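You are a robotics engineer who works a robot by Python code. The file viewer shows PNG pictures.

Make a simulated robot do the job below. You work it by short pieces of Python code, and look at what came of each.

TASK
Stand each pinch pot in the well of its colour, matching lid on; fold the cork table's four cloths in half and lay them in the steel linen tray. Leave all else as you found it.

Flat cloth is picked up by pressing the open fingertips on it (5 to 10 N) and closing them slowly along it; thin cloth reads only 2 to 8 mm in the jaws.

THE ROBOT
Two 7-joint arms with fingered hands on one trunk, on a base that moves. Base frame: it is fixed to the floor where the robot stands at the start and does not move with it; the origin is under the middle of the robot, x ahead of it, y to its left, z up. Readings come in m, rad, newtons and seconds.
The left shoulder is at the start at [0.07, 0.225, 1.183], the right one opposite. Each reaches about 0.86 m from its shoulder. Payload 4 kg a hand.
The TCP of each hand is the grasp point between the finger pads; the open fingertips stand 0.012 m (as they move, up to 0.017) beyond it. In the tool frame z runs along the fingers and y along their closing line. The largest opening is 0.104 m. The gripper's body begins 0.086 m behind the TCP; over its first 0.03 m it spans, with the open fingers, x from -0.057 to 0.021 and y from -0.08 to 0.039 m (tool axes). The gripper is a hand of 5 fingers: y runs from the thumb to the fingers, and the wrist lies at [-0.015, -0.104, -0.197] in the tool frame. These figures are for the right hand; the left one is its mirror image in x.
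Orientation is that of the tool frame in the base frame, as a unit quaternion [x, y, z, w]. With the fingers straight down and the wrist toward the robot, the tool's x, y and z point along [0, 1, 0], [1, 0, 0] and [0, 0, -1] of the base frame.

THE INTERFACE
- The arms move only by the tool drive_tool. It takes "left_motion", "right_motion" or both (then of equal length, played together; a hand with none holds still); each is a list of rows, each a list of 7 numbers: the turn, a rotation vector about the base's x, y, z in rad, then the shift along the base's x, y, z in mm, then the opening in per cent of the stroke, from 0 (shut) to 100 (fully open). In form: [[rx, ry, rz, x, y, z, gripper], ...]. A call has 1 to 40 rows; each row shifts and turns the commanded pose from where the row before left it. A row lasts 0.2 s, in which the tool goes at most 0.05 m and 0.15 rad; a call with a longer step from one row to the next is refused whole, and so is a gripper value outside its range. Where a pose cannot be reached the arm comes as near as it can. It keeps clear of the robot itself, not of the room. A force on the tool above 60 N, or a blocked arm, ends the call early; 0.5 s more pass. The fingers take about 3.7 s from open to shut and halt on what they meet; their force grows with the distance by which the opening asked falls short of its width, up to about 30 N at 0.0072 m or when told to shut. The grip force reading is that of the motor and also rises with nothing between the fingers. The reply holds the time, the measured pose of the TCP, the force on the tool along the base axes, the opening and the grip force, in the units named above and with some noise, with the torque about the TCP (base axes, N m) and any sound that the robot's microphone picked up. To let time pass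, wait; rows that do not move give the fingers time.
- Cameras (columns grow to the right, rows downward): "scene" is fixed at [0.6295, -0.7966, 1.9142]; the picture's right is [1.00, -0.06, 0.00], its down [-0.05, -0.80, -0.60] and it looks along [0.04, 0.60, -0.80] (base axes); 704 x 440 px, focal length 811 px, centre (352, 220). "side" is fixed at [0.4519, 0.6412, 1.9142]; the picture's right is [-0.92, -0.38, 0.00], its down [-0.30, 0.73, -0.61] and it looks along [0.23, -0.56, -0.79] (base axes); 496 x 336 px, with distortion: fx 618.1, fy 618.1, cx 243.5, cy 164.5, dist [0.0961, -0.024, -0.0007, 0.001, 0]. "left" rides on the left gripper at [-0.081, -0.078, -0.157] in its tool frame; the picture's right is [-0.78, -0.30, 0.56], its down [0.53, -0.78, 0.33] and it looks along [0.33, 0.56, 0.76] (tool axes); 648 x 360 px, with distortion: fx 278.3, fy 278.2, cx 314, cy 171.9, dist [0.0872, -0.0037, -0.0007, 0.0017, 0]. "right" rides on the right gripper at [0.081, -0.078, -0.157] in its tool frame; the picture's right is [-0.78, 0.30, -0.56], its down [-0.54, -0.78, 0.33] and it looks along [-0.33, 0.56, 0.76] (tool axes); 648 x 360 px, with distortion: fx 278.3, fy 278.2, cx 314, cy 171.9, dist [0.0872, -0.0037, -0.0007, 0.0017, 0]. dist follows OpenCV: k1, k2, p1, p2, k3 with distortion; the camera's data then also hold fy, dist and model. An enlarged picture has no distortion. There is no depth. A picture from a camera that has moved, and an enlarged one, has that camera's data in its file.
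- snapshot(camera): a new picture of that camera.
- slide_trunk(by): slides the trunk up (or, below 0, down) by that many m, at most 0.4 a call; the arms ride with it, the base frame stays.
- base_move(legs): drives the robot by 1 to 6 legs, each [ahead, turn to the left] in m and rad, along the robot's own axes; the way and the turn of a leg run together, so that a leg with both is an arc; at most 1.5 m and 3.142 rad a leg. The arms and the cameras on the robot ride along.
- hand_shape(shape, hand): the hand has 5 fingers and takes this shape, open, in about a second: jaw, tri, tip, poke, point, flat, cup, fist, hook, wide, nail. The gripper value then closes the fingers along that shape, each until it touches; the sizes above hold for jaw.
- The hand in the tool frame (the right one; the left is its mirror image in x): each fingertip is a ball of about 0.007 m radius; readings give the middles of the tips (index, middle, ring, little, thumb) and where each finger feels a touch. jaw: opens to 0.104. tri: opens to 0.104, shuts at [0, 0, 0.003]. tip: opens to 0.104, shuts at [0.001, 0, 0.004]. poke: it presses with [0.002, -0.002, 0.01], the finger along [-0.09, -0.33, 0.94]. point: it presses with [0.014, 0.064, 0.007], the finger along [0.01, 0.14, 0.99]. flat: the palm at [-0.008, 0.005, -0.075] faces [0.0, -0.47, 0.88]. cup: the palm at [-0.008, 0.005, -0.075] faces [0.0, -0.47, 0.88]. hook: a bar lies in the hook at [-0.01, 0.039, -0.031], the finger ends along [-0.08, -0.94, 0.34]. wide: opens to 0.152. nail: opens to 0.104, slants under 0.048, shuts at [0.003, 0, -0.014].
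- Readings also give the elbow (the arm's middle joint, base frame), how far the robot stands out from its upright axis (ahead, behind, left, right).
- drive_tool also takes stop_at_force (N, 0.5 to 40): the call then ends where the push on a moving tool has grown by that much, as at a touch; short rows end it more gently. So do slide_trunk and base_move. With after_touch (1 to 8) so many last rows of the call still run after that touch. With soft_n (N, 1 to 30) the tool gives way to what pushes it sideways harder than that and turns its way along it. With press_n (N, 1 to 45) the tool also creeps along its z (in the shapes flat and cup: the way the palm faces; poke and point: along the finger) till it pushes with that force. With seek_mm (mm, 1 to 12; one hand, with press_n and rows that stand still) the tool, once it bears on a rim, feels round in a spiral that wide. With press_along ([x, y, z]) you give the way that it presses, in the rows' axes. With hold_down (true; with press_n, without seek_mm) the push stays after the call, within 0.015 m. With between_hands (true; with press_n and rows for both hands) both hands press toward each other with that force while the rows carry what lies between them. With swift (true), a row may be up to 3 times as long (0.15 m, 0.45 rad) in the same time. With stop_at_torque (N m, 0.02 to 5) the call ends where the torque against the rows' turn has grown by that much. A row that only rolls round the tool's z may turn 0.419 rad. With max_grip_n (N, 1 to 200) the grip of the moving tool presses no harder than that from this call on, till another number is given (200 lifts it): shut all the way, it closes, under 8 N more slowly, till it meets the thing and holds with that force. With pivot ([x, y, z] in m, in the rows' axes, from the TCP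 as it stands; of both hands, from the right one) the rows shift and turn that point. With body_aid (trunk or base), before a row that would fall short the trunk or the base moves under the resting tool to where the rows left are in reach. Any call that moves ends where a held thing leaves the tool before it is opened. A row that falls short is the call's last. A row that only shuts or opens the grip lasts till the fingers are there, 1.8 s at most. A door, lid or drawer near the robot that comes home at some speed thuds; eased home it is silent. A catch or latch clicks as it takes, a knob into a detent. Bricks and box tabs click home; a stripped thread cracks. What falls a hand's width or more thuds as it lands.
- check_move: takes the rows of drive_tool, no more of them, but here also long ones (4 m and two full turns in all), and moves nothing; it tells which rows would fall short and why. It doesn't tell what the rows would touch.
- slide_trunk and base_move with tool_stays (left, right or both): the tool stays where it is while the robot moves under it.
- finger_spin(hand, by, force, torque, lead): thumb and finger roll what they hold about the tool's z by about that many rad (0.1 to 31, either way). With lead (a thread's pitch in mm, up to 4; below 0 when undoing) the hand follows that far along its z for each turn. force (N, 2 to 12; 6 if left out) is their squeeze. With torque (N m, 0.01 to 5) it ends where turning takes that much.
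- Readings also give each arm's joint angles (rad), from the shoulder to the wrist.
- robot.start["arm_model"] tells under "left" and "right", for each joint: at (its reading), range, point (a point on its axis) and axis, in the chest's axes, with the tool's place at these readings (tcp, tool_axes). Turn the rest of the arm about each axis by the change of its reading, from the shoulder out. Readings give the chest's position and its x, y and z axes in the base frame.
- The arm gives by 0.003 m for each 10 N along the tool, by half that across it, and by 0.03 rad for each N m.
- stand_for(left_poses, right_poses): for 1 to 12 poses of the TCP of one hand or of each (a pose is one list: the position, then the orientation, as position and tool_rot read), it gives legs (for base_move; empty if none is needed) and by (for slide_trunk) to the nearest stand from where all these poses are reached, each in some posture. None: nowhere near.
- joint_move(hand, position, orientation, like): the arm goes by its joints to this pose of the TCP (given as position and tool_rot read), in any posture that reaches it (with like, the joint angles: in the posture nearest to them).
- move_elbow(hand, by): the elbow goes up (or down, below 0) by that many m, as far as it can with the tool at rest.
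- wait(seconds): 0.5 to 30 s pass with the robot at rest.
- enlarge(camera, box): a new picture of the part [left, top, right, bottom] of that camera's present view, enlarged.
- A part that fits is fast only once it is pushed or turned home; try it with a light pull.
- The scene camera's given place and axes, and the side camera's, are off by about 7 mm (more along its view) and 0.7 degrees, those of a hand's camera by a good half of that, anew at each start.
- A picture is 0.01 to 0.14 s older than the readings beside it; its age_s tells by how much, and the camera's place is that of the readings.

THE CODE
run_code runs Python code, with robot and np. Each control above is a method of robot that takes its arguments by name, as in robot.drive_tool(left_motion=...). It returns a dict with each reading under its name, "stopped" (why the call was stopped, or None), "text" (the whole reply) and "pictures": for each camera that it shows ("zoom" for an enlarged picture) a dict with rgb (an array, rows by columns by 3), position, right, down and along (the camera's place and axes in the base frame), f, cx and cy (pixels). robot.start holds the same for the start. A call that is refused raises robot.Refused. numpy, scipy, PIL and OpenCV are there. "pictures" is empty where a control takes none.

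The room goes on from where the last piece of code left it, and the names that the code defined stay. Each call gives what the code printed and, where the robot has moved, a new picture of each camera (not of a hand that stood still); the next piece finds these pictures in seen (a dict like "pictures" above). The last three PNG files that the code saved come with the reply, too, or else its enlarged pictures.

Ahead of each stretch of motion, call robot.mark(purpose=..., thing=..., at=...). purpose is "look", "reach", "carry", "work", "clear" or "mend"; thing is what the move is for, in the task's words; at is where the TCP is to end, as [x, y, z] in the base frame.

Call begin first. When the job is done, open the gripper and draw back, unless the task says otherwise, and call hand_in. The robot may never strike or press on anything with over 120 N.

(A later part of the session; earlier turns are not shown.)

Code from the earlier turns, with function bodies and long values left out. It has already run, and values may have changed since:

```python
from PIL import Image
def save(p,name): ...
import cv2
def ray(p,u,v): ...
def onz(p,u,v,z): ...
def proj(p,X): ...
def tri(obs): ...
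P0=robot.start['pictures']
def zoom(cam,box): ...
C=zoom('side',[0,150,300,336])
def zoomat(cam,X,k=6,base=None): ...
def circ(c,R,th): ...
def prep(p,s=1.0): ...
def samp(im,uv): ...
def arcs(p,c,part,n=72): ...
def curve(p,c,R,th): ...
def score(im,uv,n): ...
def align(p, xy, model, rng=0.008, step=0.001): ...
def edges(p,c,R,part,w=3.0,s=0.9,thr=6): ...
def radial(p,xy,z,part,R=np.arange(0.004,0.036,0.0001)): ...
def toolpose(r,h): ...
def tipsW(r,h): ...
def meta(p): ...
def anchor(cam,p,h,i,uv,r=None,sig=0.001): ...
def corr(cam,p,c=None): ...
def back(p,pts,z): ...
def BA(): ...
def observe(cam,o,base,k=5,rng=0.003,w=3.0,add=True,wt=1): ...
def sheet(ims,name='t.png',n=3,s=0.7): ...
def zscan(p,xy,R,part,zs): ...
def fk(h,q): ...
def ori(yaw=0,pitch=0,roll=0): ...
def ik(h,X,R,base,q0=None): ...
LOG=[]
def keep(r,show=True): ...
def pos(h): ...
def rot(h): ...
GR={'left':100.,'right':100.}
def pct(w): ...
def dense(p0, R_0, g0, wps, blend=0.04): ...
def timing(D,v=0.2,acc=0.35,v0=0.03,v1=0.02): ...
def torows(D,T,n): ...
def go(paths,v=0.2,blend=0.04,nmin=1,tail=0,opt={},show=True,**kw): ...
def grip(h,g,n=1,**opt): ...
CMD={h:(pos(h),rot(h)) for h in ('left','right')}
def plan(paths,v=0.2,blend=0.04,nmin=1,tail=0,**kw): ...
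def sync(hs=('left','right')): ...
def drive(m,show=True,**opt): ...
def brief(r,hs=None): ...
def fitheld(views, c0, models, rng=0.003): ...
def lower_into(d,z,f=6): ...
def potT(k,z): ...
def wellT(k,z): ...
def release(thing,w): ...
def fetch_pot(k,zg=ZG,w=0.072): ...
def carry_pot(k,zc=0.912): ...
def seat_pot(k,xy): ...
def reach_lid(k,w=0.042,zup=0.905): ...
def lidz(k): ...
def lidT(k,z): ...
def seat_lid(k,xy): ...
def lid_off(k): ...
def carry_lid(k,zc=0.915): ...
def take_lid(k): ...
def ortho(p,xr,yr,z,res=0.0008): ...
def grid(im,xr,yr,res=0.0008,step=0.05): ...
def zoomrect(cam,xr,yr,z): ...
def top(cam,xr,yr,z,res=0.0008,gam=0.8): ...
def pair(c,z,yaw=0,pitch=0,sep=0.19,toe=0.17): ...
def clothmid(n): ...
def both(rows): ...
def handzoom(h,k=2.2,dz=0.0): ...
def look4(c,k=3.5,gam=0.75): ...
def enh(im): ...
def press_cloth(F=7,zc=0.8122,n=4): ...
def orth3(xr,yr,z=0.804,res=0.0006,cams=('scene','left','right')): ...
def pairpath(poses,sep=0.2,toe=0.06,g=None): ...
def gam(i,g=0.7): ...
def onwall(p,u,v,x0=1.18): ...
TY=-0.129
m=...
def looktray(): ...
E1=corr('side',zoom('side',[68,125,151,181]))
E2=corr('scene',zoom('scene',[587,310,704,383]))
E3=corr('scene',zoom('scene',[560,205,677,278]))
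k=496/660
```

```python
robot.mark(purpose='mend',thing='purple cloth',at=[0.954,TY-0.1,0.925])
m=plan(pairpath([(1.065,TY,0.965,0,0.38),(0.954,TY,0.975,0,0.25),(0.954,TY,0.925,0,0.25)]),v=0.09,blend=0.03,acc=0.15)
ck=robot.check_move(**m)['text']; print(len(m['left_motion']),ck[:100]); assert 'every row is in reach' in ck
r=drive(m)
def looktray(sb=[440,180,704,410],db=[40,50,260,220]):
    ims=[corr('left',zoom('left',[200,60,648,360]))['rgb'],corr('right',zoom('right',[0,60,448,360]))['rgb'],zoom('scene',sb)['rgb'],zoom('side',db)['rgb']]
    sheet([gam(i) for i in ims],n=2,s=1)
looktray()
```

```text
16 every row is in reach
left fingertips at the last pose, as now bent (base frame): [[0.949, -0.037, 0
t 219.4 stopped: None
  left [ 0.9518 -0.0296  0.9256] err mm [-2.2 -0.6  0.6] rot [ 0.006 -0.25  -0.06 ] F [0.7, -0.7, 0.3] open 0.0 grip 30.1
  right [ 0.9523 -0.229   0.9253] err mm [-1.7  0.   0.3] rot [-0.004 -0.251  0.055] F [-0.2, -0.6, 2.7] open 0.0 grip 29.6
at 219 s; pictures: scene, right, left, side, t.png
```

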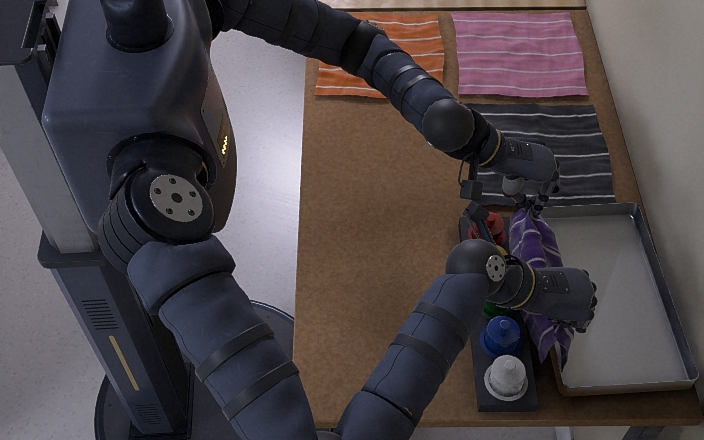

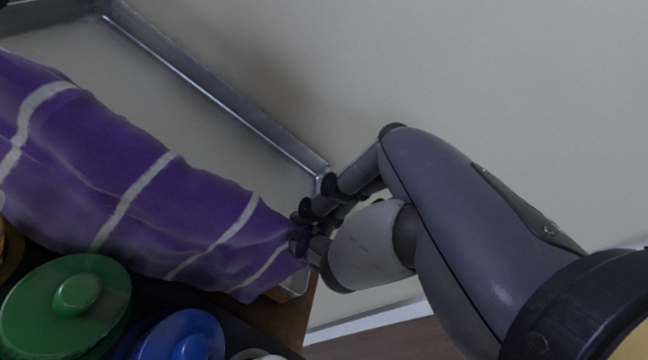

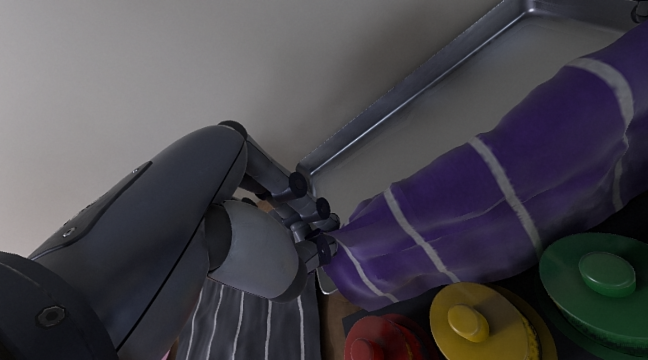

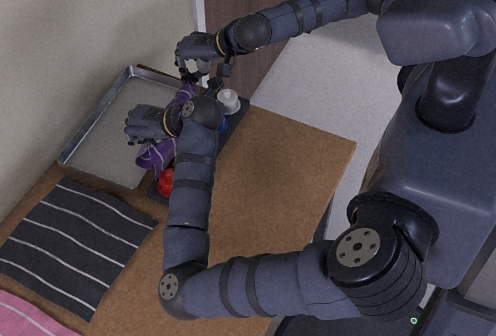

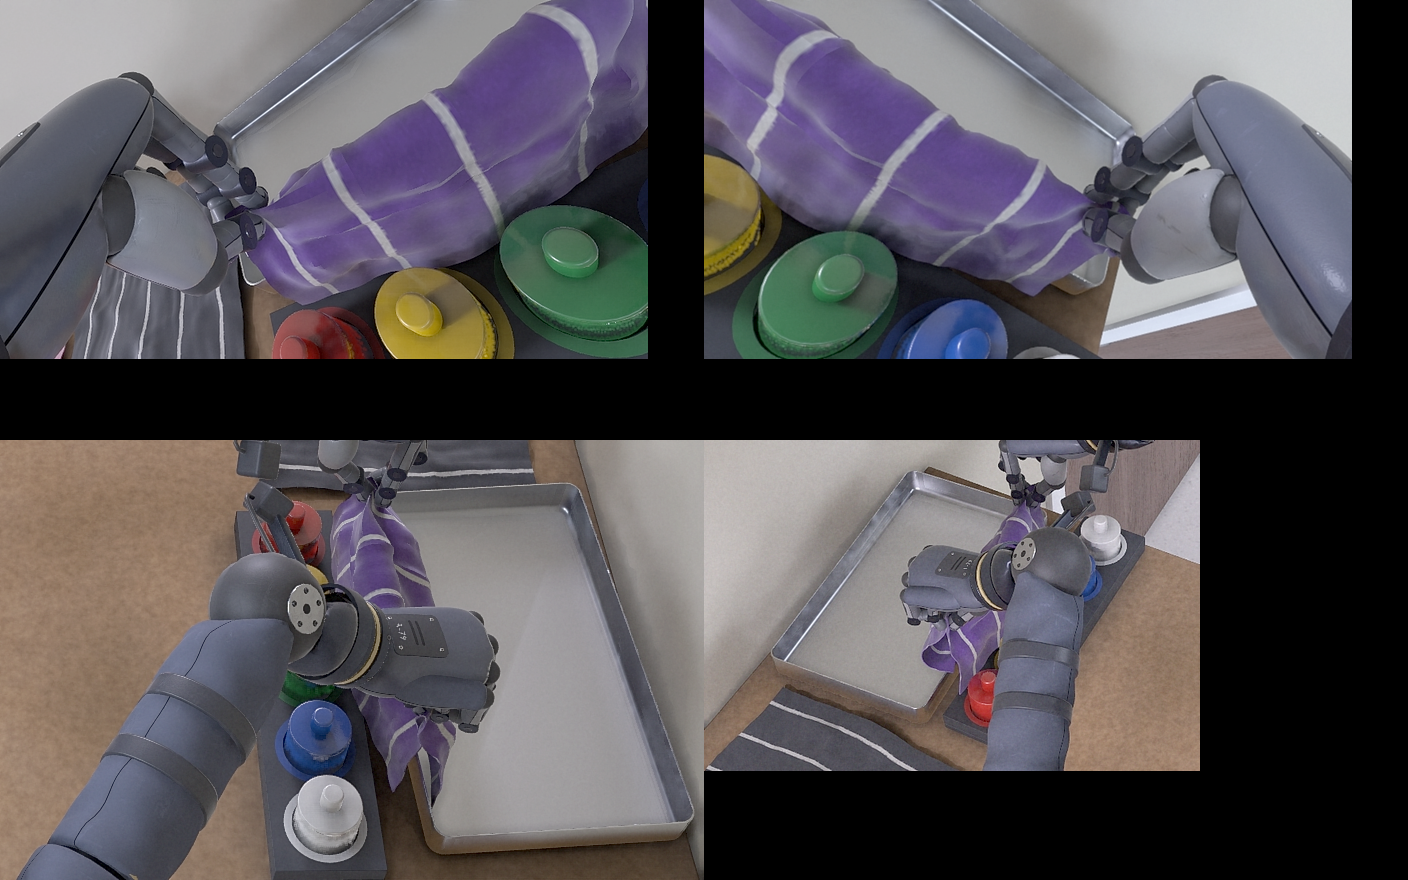

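```python
E1=corr('side',zoom('side',[110,130,193,186])); E2=corr('scene',zoom('scene',[500,312,617,385]))
sheet([cv2.resize(gam(E1['rgb'],0.6),(660,440)),gam(E2['rgb'],0.6)],n=2,s=1)
```

```text
at 219 s; pictures: t.png
```

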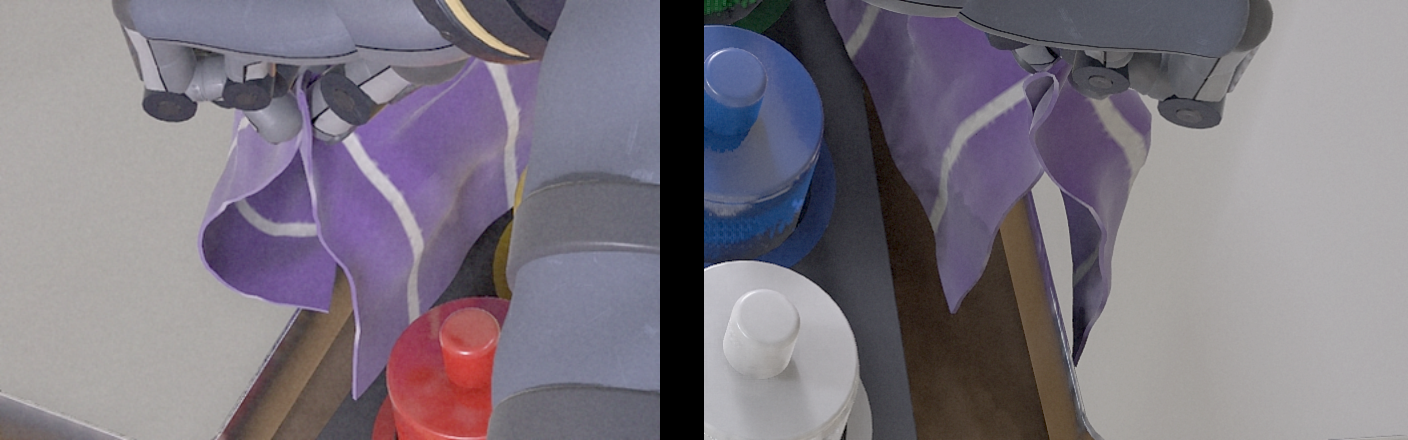

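```python
robot.mark(purpose='carry',thing='purple cloth',at=[1.095,TY-0.1,0.83])
m=plan(pairpath([(0.985,TY,0.906,0,0.24),(1.012,TY,0.879,0,0.22),(1.042,TY,0.856,0,0.2),(1.072,TY,0.84,0,0.17),(1.097,TY,0.831,0,0.15)]),v=0.06,blend=0.012,acc=0.15)
ck=robot.check_move(**m)['text']; print(len(m['left_motion']),ck[:100]); assert 'every row is in reach' in ck
r=drive(m); looktray([480,190,704,400],[40,50,240,200])
```

```text
16 every row is in reach
left fingertips at the last pose, as now bent (base frame): [[1.092, -0.037, 0
t 223.2 stopped: None
  left [ 1.0955 -0.0292  0.8321] err mm [-1.5 -0.2  1.1] rot [ 0.007 -0.16  -0.064] F [-1.6, -0.4, 0.4] open 0.0 grip 29.8
  right [ 1.0955 -0.2288  0.832 ] err mm [-1.5  0.2  1. ] rot [-0.01  -0.157  0.057] F [-0.8, 0.1, 2.1] open 0.0 grip 30.0
at 223 s; pictures: scene, right, left, side, t.png
```

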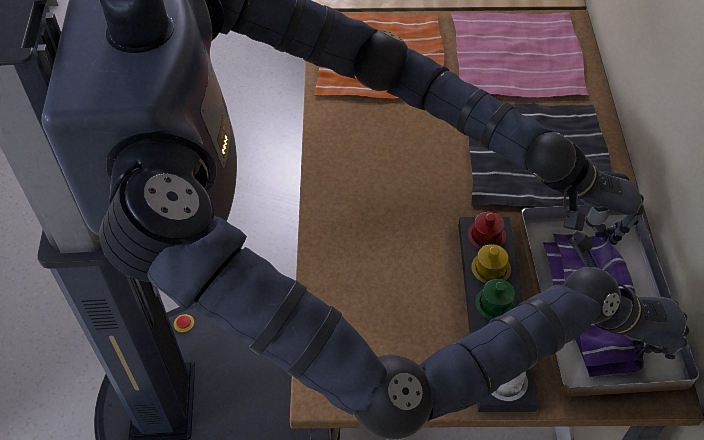

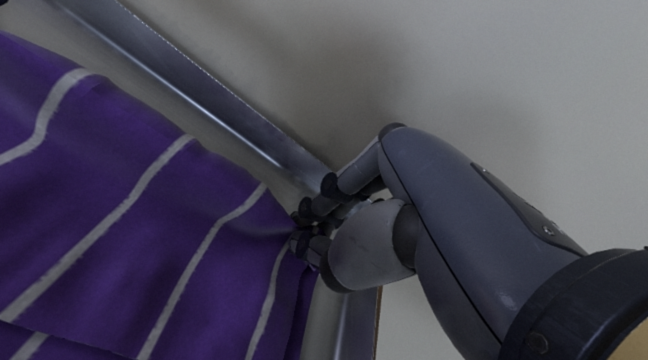

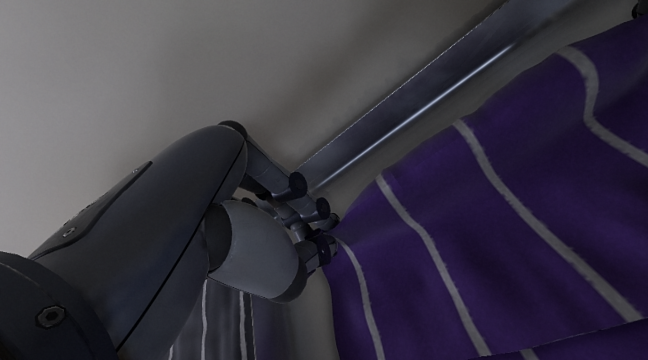

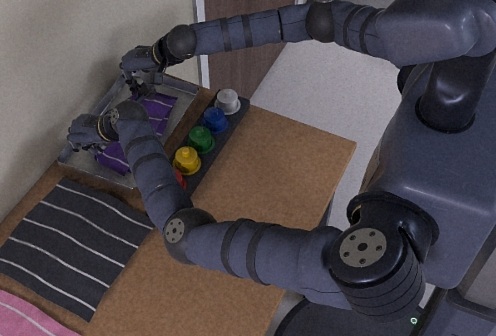

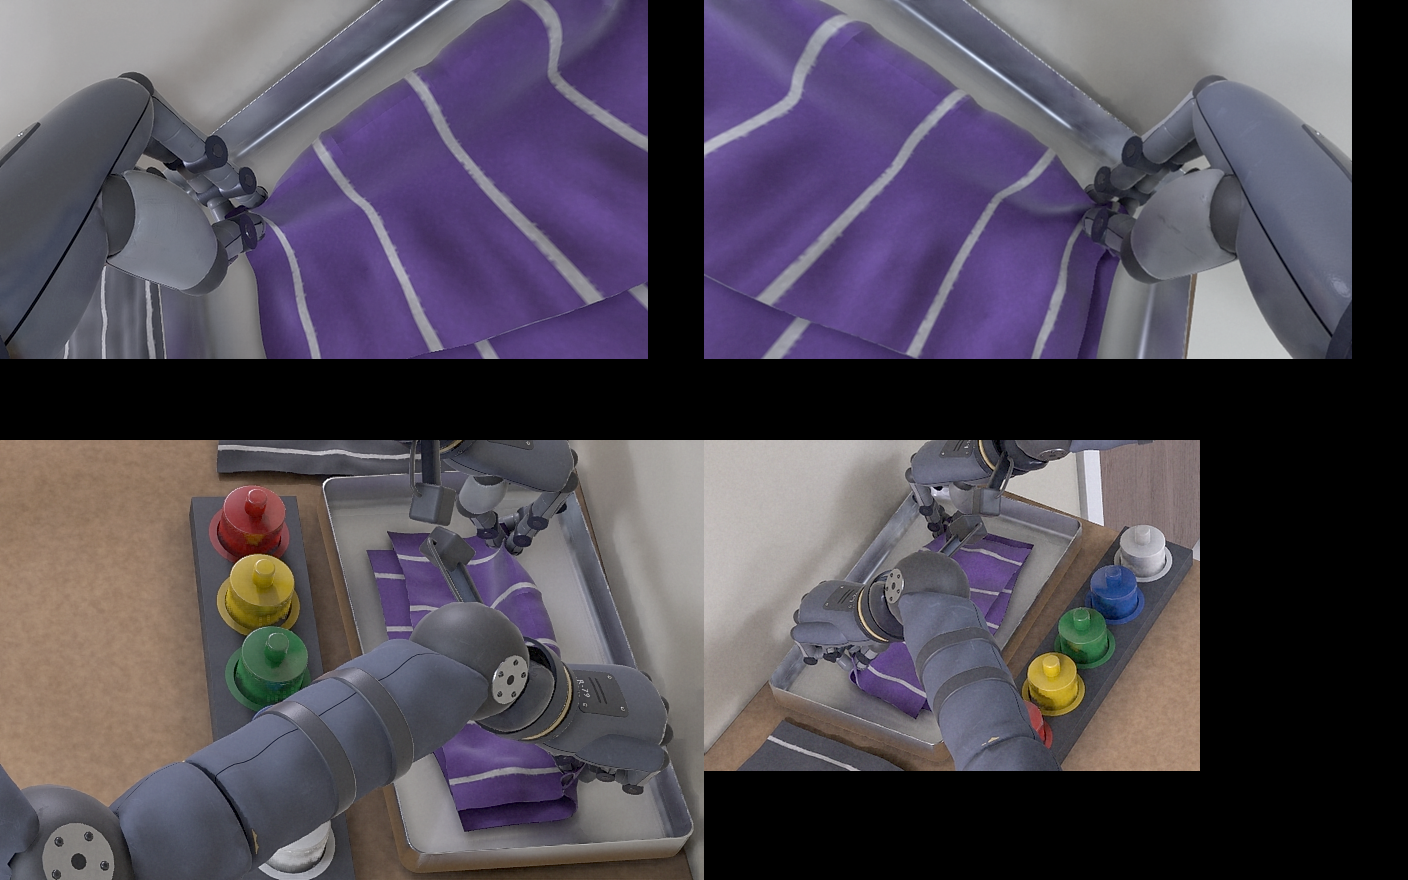

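```python
ra=LOG[-2] if abs(LOG[-2]['right_position'][0]-0.952)<0.01 else [l for l in LOG if abs(l['right_position'][0]-0.9523)<0.001][-1]
def toolray(p,u,v,r,h):
    o,d=ray(p,u,v); t,R=toolpose(r,h); s=np.array([-1,1,1]) if h=='left' else 1
    return R.inv().apply(o-t)*s,R.inv().apply(d)*s
def tri2(rs):
    A_=np.zeros((3,3));b=np.zeros(3)
    for o,d in rs: M=np.eye(3)-np.outer(d,d);A_+=M;b+=M@o
    return np.linalg.solve(A_,b)
k=496/660
print('little PIP',tri2([toolray(E1,168*k,103*k,ra,'left'),toolray(E2,484,113,ra,'right')]),'DIP',tri2([toolray(E1,245*k,92*k,ra,'left'),toolray(E2,400,80,ra,'right')]))
robot.mark(purpose='clear',thing='purple cloth',at=[1.075,TY-0.1,0.93])
r=drive(both([[0,0,0,1.5,0,-2,pct(0.004)],[0,0,0,0.5,0,-2,pct(0.008)],[0,0,0,0,0,0,pct(0.026)]]))
r=go(pairpath([(1.099,TY,0.87,0,0.15),(1.07,TY+0.03,0.93,0,0.1)],g=pct(0.04)),v=0.1,blend=0.02)
looktray([480,190,704,400],[40,50,240,200])
```

```text
little PIP [-0.0506  0.0076 -0.0484] DIP [-0.0418 -0.0082 -0.0561]
t 224.7 stopped: None
  left [ 1.0972 -0.0296  0.8289] err mm [-1.8 -0.6  1.9] rot [ 0.007 -0.152 -0.064] F [0.0, -0.3, 0.5] open 0.0259 grip 0.1
  right [ 1.0969 -0.2295  0.8278] err mm [-2.1 -0.5  0.8] rot [-0.007 -0.157  0.057] F [0.1, -0.9, 1.6] open 0.0262 grip 0.0
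t 226.6 stopped: None
  left [1.068  0.0009 0.9314] err mm [-2.  -0.1  1.4] rot [ 0.    -0.105 -0.062] F [0.5, 0.2, -1.7] open 0.039 grip 0.0
  right [ 1.0677 -0.199   0.9319] err mm [-2.3  0.   1.9] rot [-0.001 -0.103  0.061] F [0.8, -1.5, 0.7] open 0.0389 grip 0.1
at 227 s; pictures: scene, right, left, side, t.png
```

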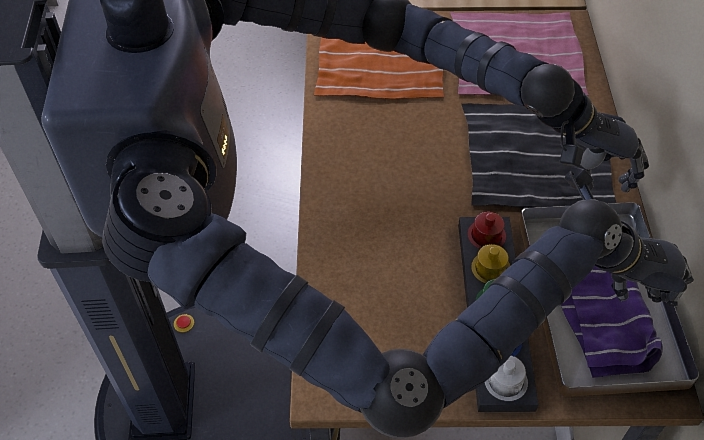

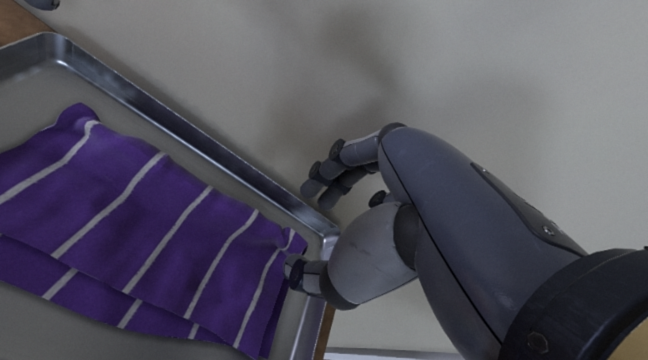

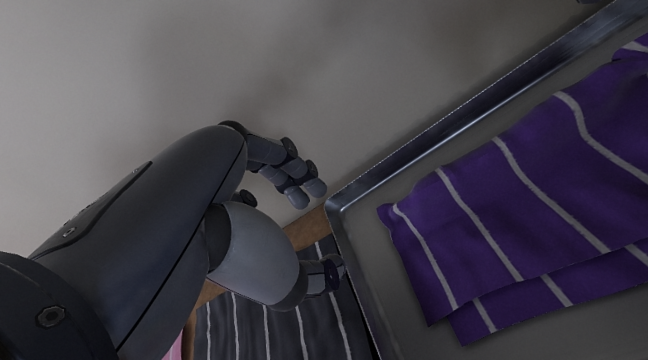

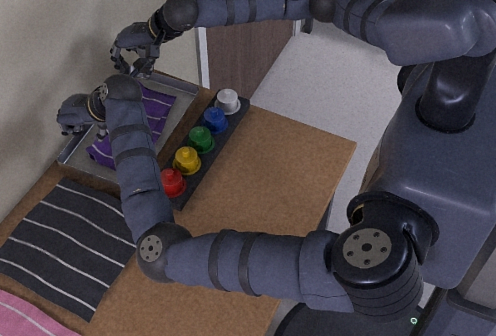

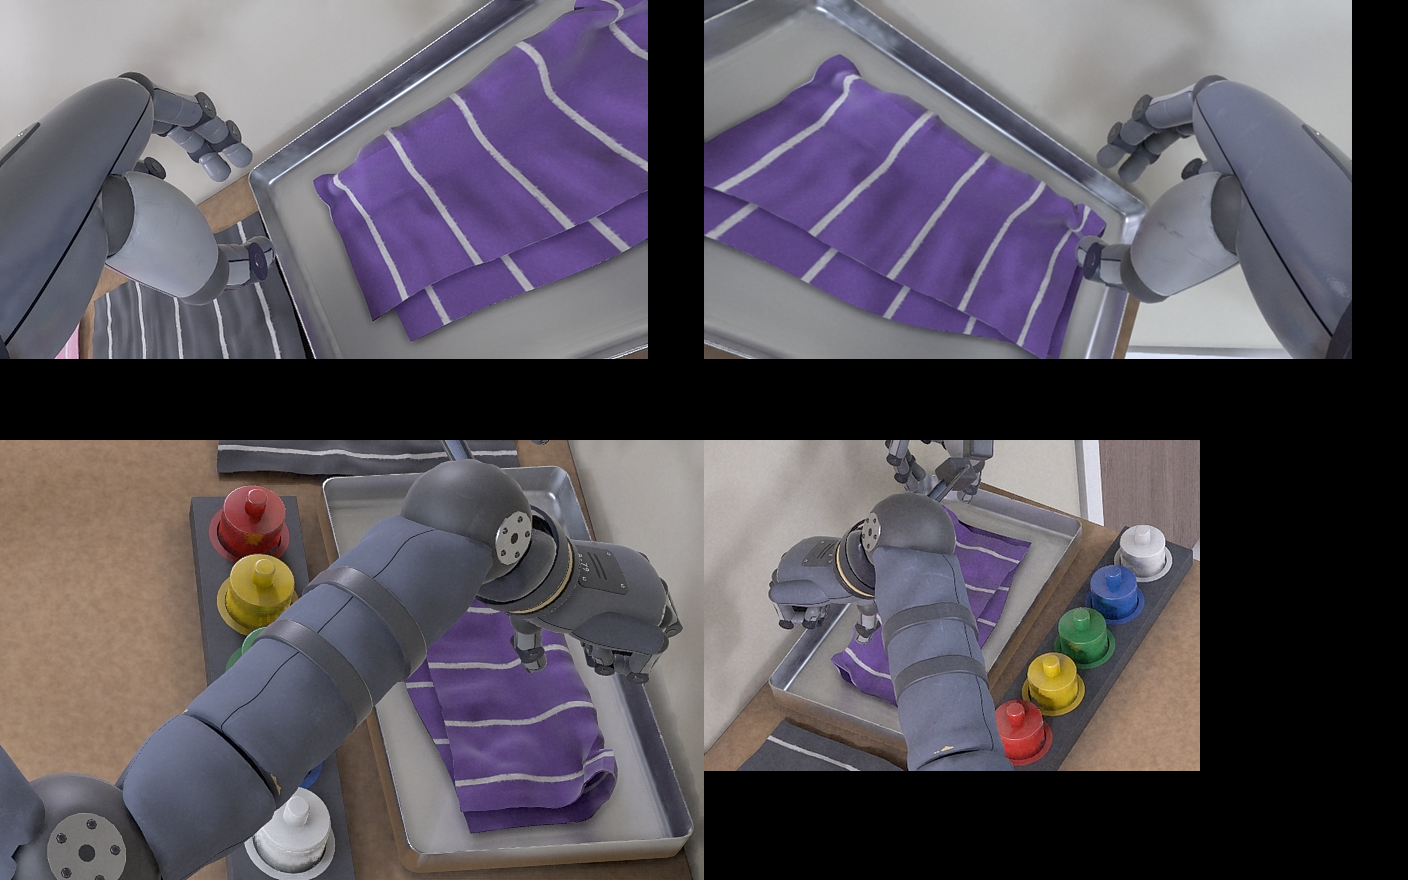

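```python
orth3((0.93,1.18),(-0.31,0.06),z=0.808,res=0.0006,cams=('scene','left','right','side'))
```

```text
at 227 s; pictures: o.png
```

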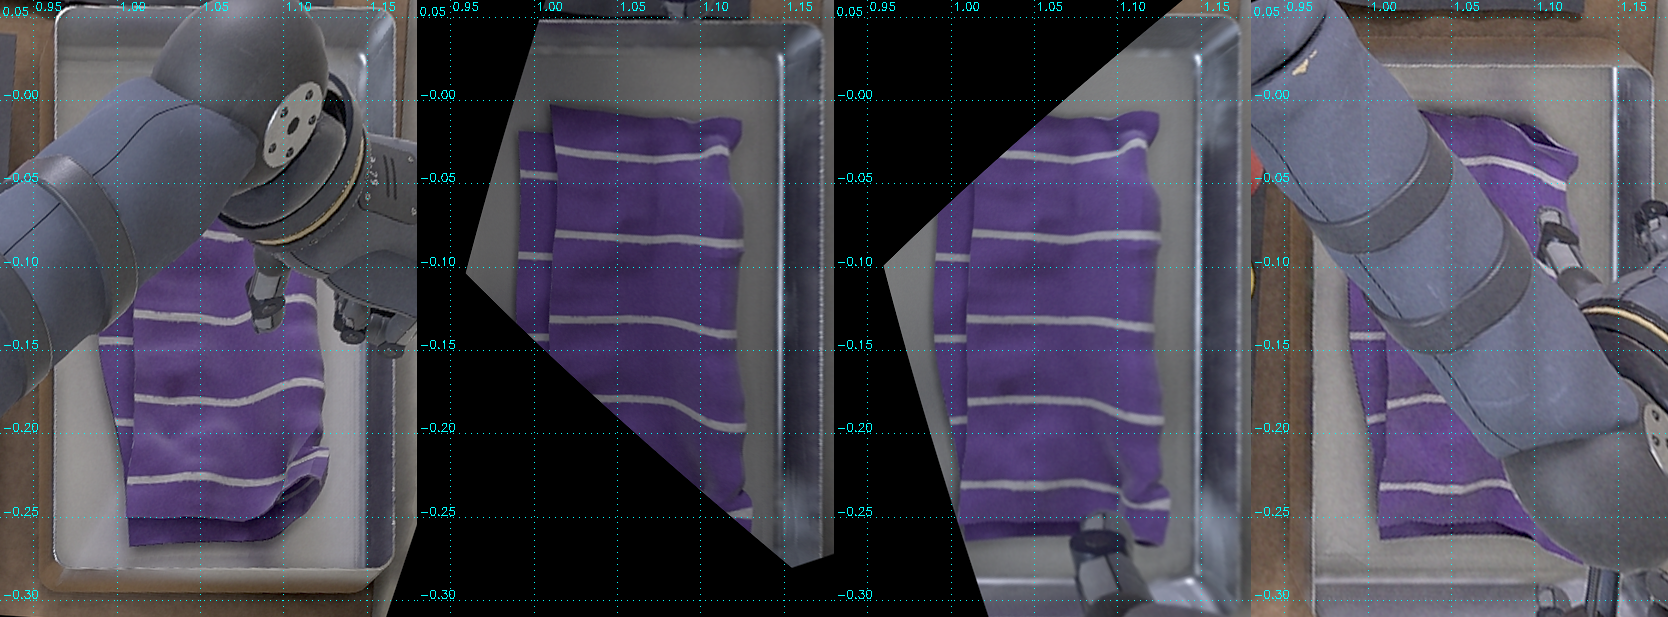

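```python
print(onz(corr('side',C),104,62,0.804))
def grasp_pose(c,yw,z,off=0.003,sep=0.2,toe=0.06):
    cc=np.array(c)+off*np.array([np.cos(yw),np.sin(yw)])
    return {'left':pair(cc,z,yw,0.006,sep,toe)['left'],'right':pair(cc,z,yw,0.010,sep,toe)['right']}
c=np.array([1.0157,0.185]); yw=-0.083
g=grasp_pose(c,yw,0.83)
sync()
m=plan({h:[(g[h][0]+[0.005,-0.02,0.085],g[h][1],pct(0.082)),(g[h][0],g[h][1],pct(0.09))] for h in g},v=0.13,blend=0.04)
ck=robot.check_move(**m)['text']; print(len(m['left_motion']),ck[:100]); assert 'every row is in reach' in ck
robot.mark(purpose='reach',thing='grey cloth',at=[*g['right'][0][:2],0.812])
r=drive(m); print(r['left_elbow'],r['right_elbow'])
robot.mark(purpose='work',thing='grey cloth',at=[*g['right'][0][:2],0.812])
r=press_cloth(F=8,zc=0.8105,n=4); print(tipsW(r,'left')[[0,1,4]],tipsW(r,'right')[[0,1,4]])
orth3((0.86,1.18),(0.03,0.35),cams=('scene','left','right','side'),res=0.0007)
```

```text
[1.1304 0.0475 0.804 ]
15 every row is in reach
left fingertips at the last pose, as now bent (base frame): [[1.052, 0.271, 0.
t 230.1 stopped: None
  left [1.0269 0.2841 0.8299] err mm [-0.1 -0.3 -0.1] rot [ 0.004 -0.004 -0.143] F [0.5, -0.8, 1.4] open 0.0906 grip 0.0
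  right [1.011  0.0856 0.829 ] err mm [ 0.6  0.5 -1. ] rot [-0.006 -0.008 -0.02 ] F [0.8, -0.5, 0.8] open 0.0902 grip 0.0
[0.641, 0.439, 1.036] [0.741, -0.188, 1.063]
t 232.9 stopped: None
  left [1.0274 0.284  0.8114] err mm [0. 0. 0.] rot [ 0.004 -0.01  -0.142] F [-1.0, -0.8, 7.8] open 0.0899 grip 0.1
  right [1.0102 0.086  0.8114] err mm [0. 0. 0.] rot [-0.006 -0.011 -0.02 ] F [1.9, -0.8, 7.0] open 0.0909 grip 0.0
  extra: {'left_mean force': [-0.65, -0.47, 6.23], 'right_mean force': [0.58, -0.52, 5.8]}
[[1.0777 0.2679 0.8077]
 [1.0805 0.2863 0.8082]
 [0.9749 0.2916 0.8081]] [[1.0623 0.0947 0.8081]
 [1.0624 0.0757 0.8069]
 [0.9571 0.0873 0.8082]]
at 233 s; pictures: scene, right, left, side, o.png
```

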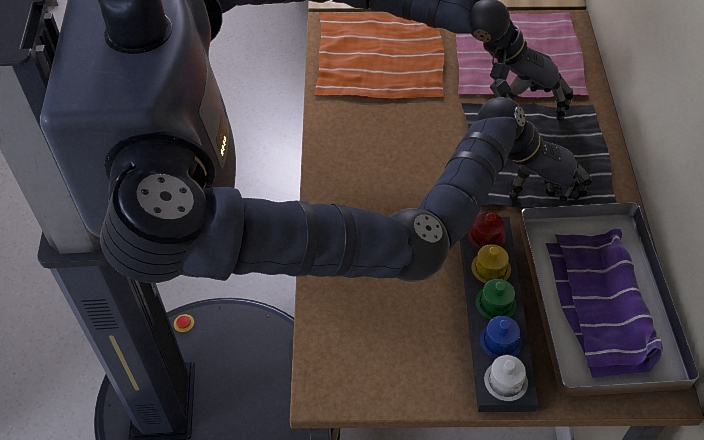

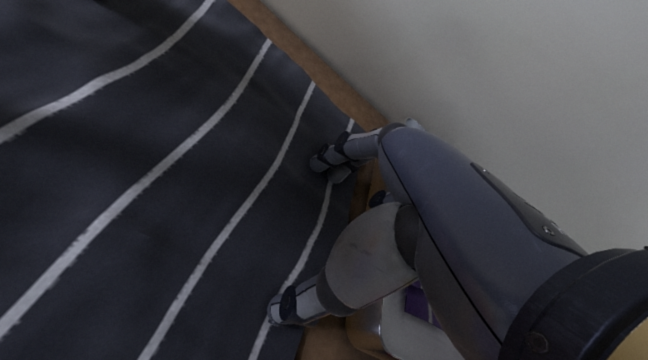

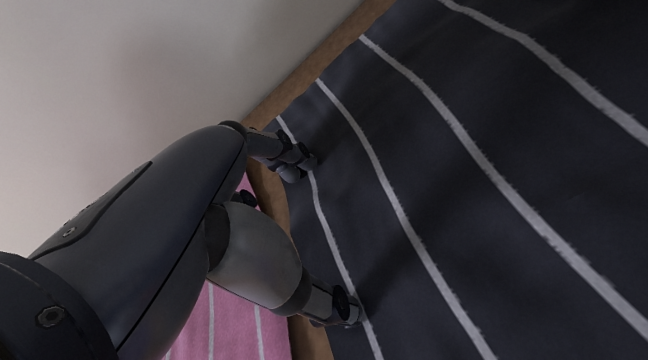

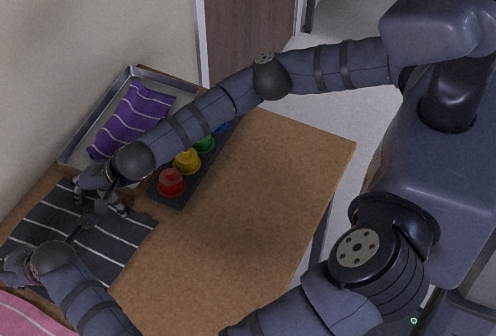

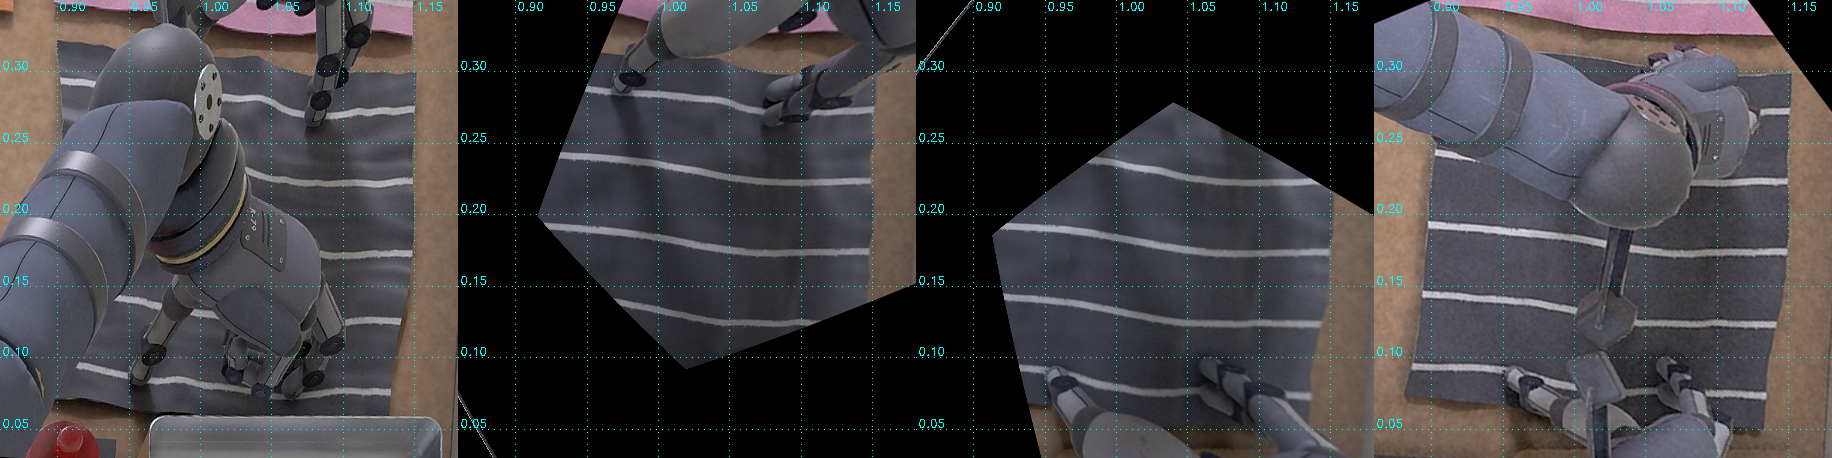

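```python
r=drive(both([[0,0,0,0,0,0,0]]*3)); print(tipsW(r,'left')[[0,1,4]],tipsW(r,'right')[[0,1,4]])
orth3((0.88,1.17),(0.03,0.35),cams=('scene','left','right','side'),res=0.00065)
```

```text
t 237.6 stopped: None
  left [1.0271 0.2855 0.8133] err mm [-0.3  1.5  1.9] rot [ 0.003 -0.011 -0.14 ] F [-0.1, 4.1, 7.9] open 0.0054 grip 30.3
  right [1.0114 0.0844 0.8112] err mm [ 1.2 -1.6 -0.2] rot [-0.006 -0.014 -0.023] F [2.7, -1.9, 6.4] open 0.0014 grip 30.2
  extra: {'left_mean force': [-0.13, 0.58, 7.0], 'right_mean force': [1.45, -0.5, 6.62]}
[[1.0393 0.274  0.8074]
 [1.0344 0.2943 0.815 ]
 [1.0295 0.2808 0.8153]] [[1.0107 0.0924 0.8076]
 [1.0118 0.0758 0.8093]
 [0.9966 0.0871 0.8093]]
at 238 s; pictures: scene, right, left, side, o.png
```

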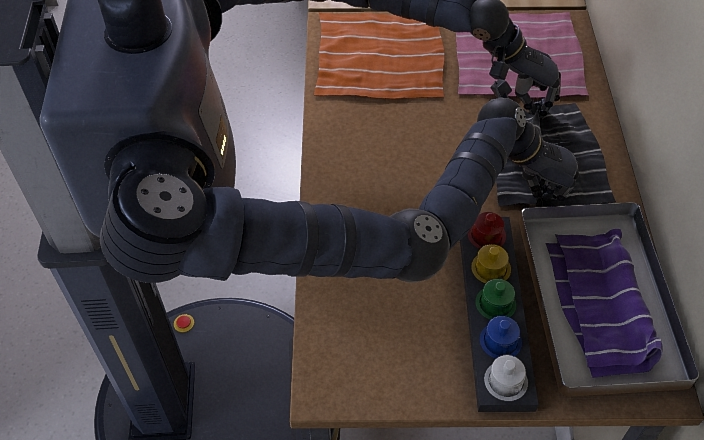

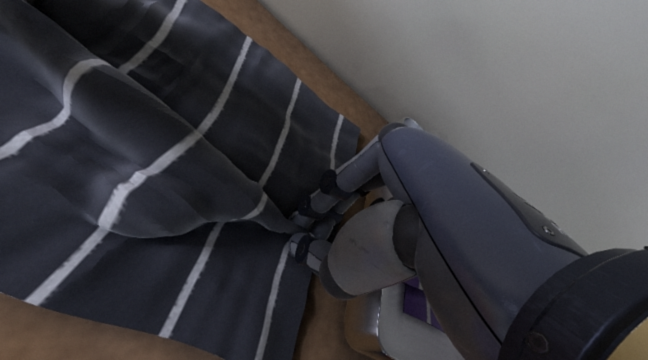

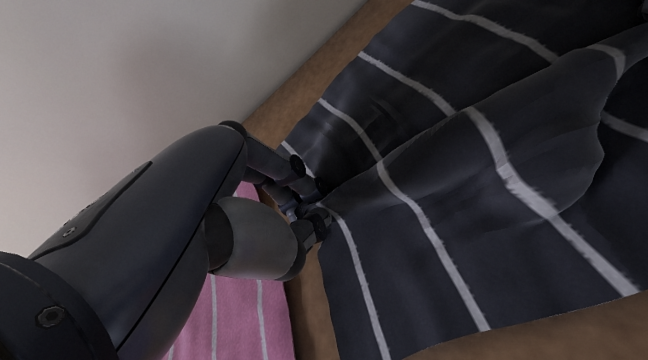

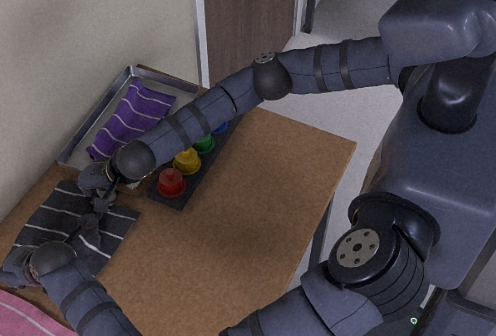

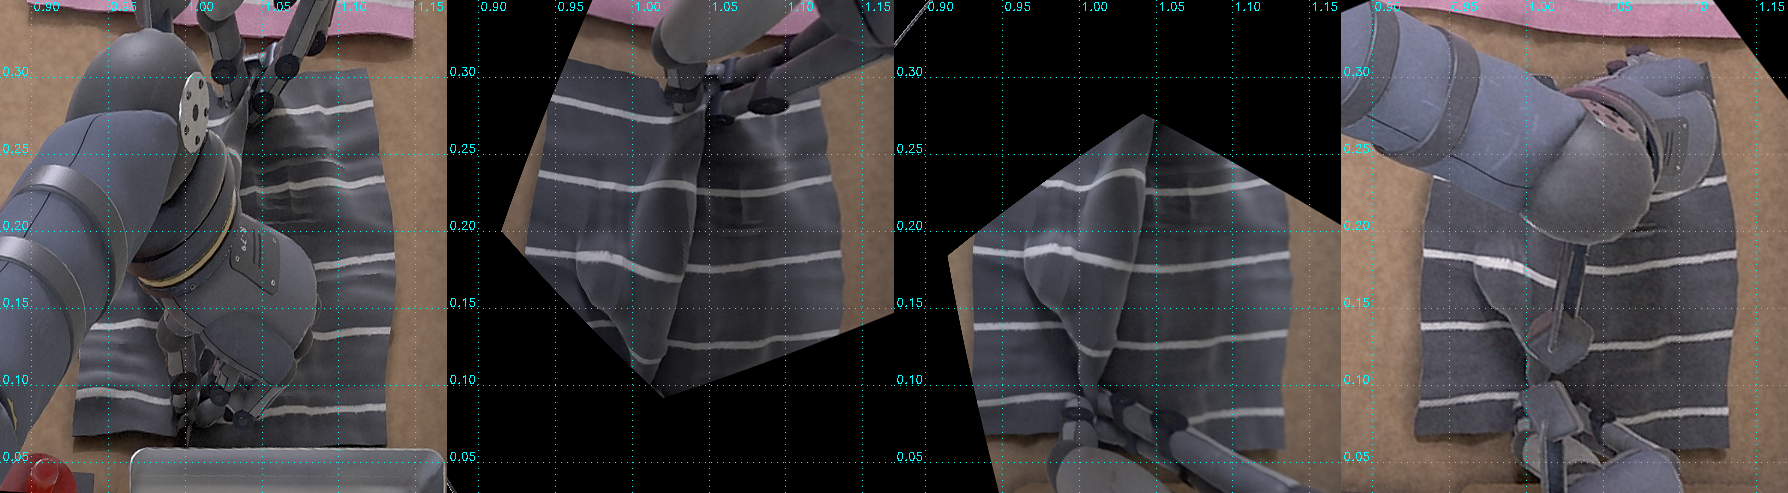

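```python
robot.mark(purpose='mend',thing='grey cloth',at=pos('right').tolist())
r=drive({'right_motion':[[0,0,0,0,0,2.6,0],[0,0,0,0,0,0,pct(0.008)],[0,0,0,-1,0,0,pct(0.014)],[0,0,0,-1,0,0,pct(0.02)]]+[[0,0,0,-1,0,0,pct(w)] for w in np.linspace(0.026,0.092,12)]+[[0,0,0,0,0,0,pct(0.092)]]})
print(tipsW(r,'right')[[0,1,4]])
orth3((0.86,1.18),(0.03,0.35),cams=('scene','left','right','side'),res=0.0007)
```

```text
t 242.1 stopped: None
  left [1.027  0.2856 0.8133] err mm [-0.4  1.6  1.9] rot [ 0.    -0.014 -0.14 ] F [0.2, 2.9, 7.8] open 0.0054 grip 30.4
  right [0.9952 0.0855 0.8122] err mm [-1.  -0.5 -1.8] rot [-0.006 -0.008 -0.02 ] F [-0.9, -0.6, 4.4] open 0.0934 grip 6.4
[[1.0433 0.0927 0.8075]
 [1.0477 0.0755 0.8081]
 [0.9451 0.0861 0.8081]]
at 242 s; pictures: scene, right, side, o.png
```

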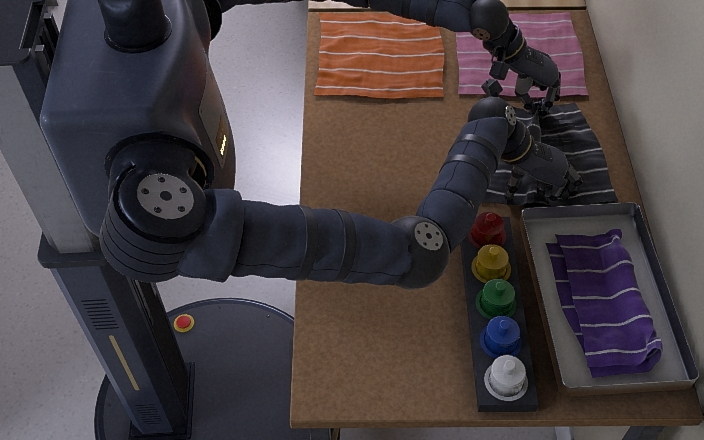

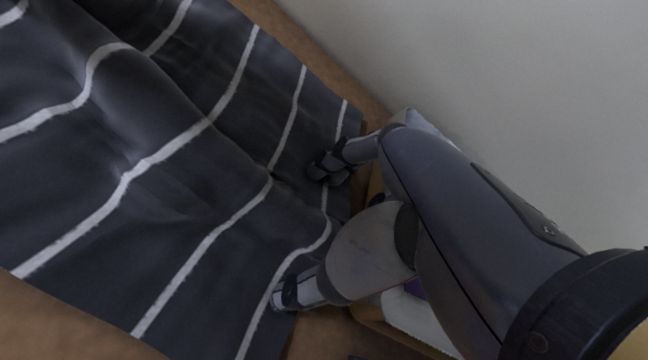

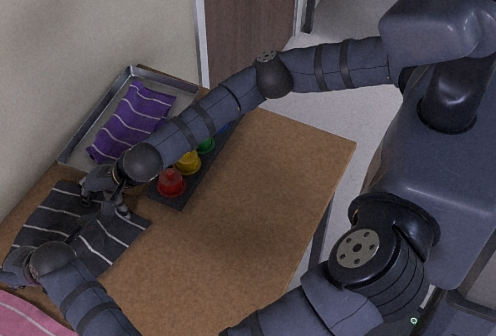

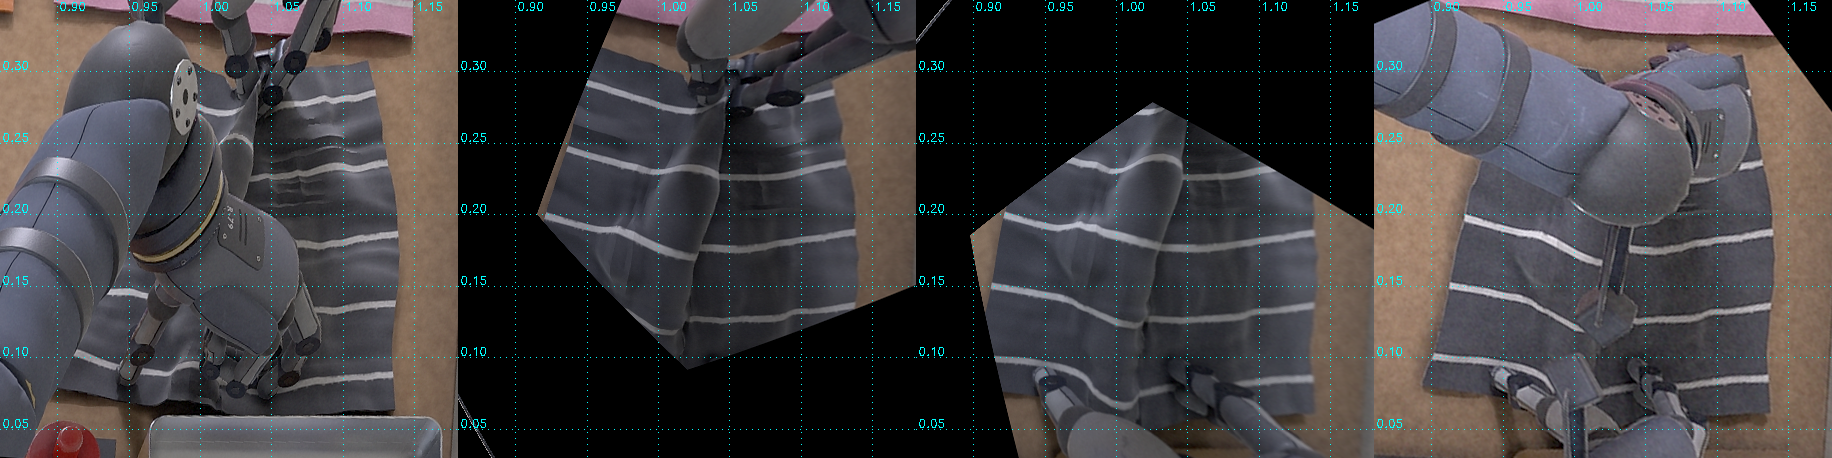

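```python
Rr=pair((0,0),0,-0.1,0.007,0.2,0.06)['right'][1]
p=CMD['right'][0]
robot.mark(purpose='work',thing='grey cloth',at=[1.02,0.087,0.812])
r=go({'right':[(p+[0,0,0.012],None,None),([1.010,0.087,0.838],None,pct(0.076)),([1.020,0.087,0.83],Rr,pct(0.063))]},v=0.045,blend=0.008,tail=1)
dz=(0.8105-pos('right')[2])*1000
drive({'right_motion':[[0,0,0,0,0,float(dz*a),GR['right']] for a in (0.2,0.25,0.22,0.16,0.11,0.06)]},show=False)
r=drive({'right_motion':[[0,0,0,0,0,0,GR['right']]]*4},press_n=8); print(tipsW(r,'right')[[0,1,4]])
r=drive({'right_motion':[[0,0,0,0,0,0,0]]*2}); print(tipsW(r,'right')[[0,1,4]])
orth3((0.88,1.17),(0.03,0.35),cams=('scene','left','right','side'),res=0.00065)
```

```text
t 244.6 stopped: None
  left [1.0271 0.2856 0.8133] err mm [-0.3  1.6  1.9] rot [ 0.001 -0.013 -0.14 ] F [-0.8, 3.2, 8.7] open 0.0054 grip 29.8
  right [1.0206 0.0858 0.826 ] err mm [ 0.6 -1.2 -4. ] rot [-0.006 -0.011 -0.037] F [-1.6, -0.4, 0.8] open 0.0629 grip 0.1
t 247.1 stopped: None
  left [1.027  0.2856 0.8133] err mm [-0.4  1.6  1.9] rot [ 0.003 -0.014 -0.14 ] F [0.4, 3.3, 8.2] open 0.0054 grip 30.1
  right [1.0213 0.0867 0.8118] err mm [0. 0. 0.] rot [-0.006 -0.008 -0.037] F [0.2, -1.1, 7.4] open 0.0635 grip 0.1
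  extra: {'left_mean force': [0.47, 3.21, 7.76], 'right_mean force': [0.6, -0.88, 7.38]}
[[1.0596 0.0934 0.8083]
 [1.0592 0.0768 0.8081]
 [0.9803 0.0884 0.8081]]
t 250.4 stopped: None
  left [1.0271 0.2856 0.8133] err mm [-0.3  1.6  1.9] rot [ 0.001 -0.013 -0.14 ] F [-1.2, 3.1, 8.9] open 0.0054 grip 30.0
  right [1.0216 0.0871 0.8104] err mm [ 0.3  0.4 -1.4] rot [ 0.    -0.008 -0.04 ] F [1.8, 0.5, 4.7] open 0.0043 grip 30.3
  extra: {'left_mean force': [0.0, 3.12, 8.15], 'right_mean force': [0.96, -0.19, 6.46]}
[[1.0171 0.0949 0.8091]
 [1.0245 0.0763 0.8132]
 [1.0212 0.0853 0.8135]]
at 251 s; pictures: scene, right, side, o.png
```

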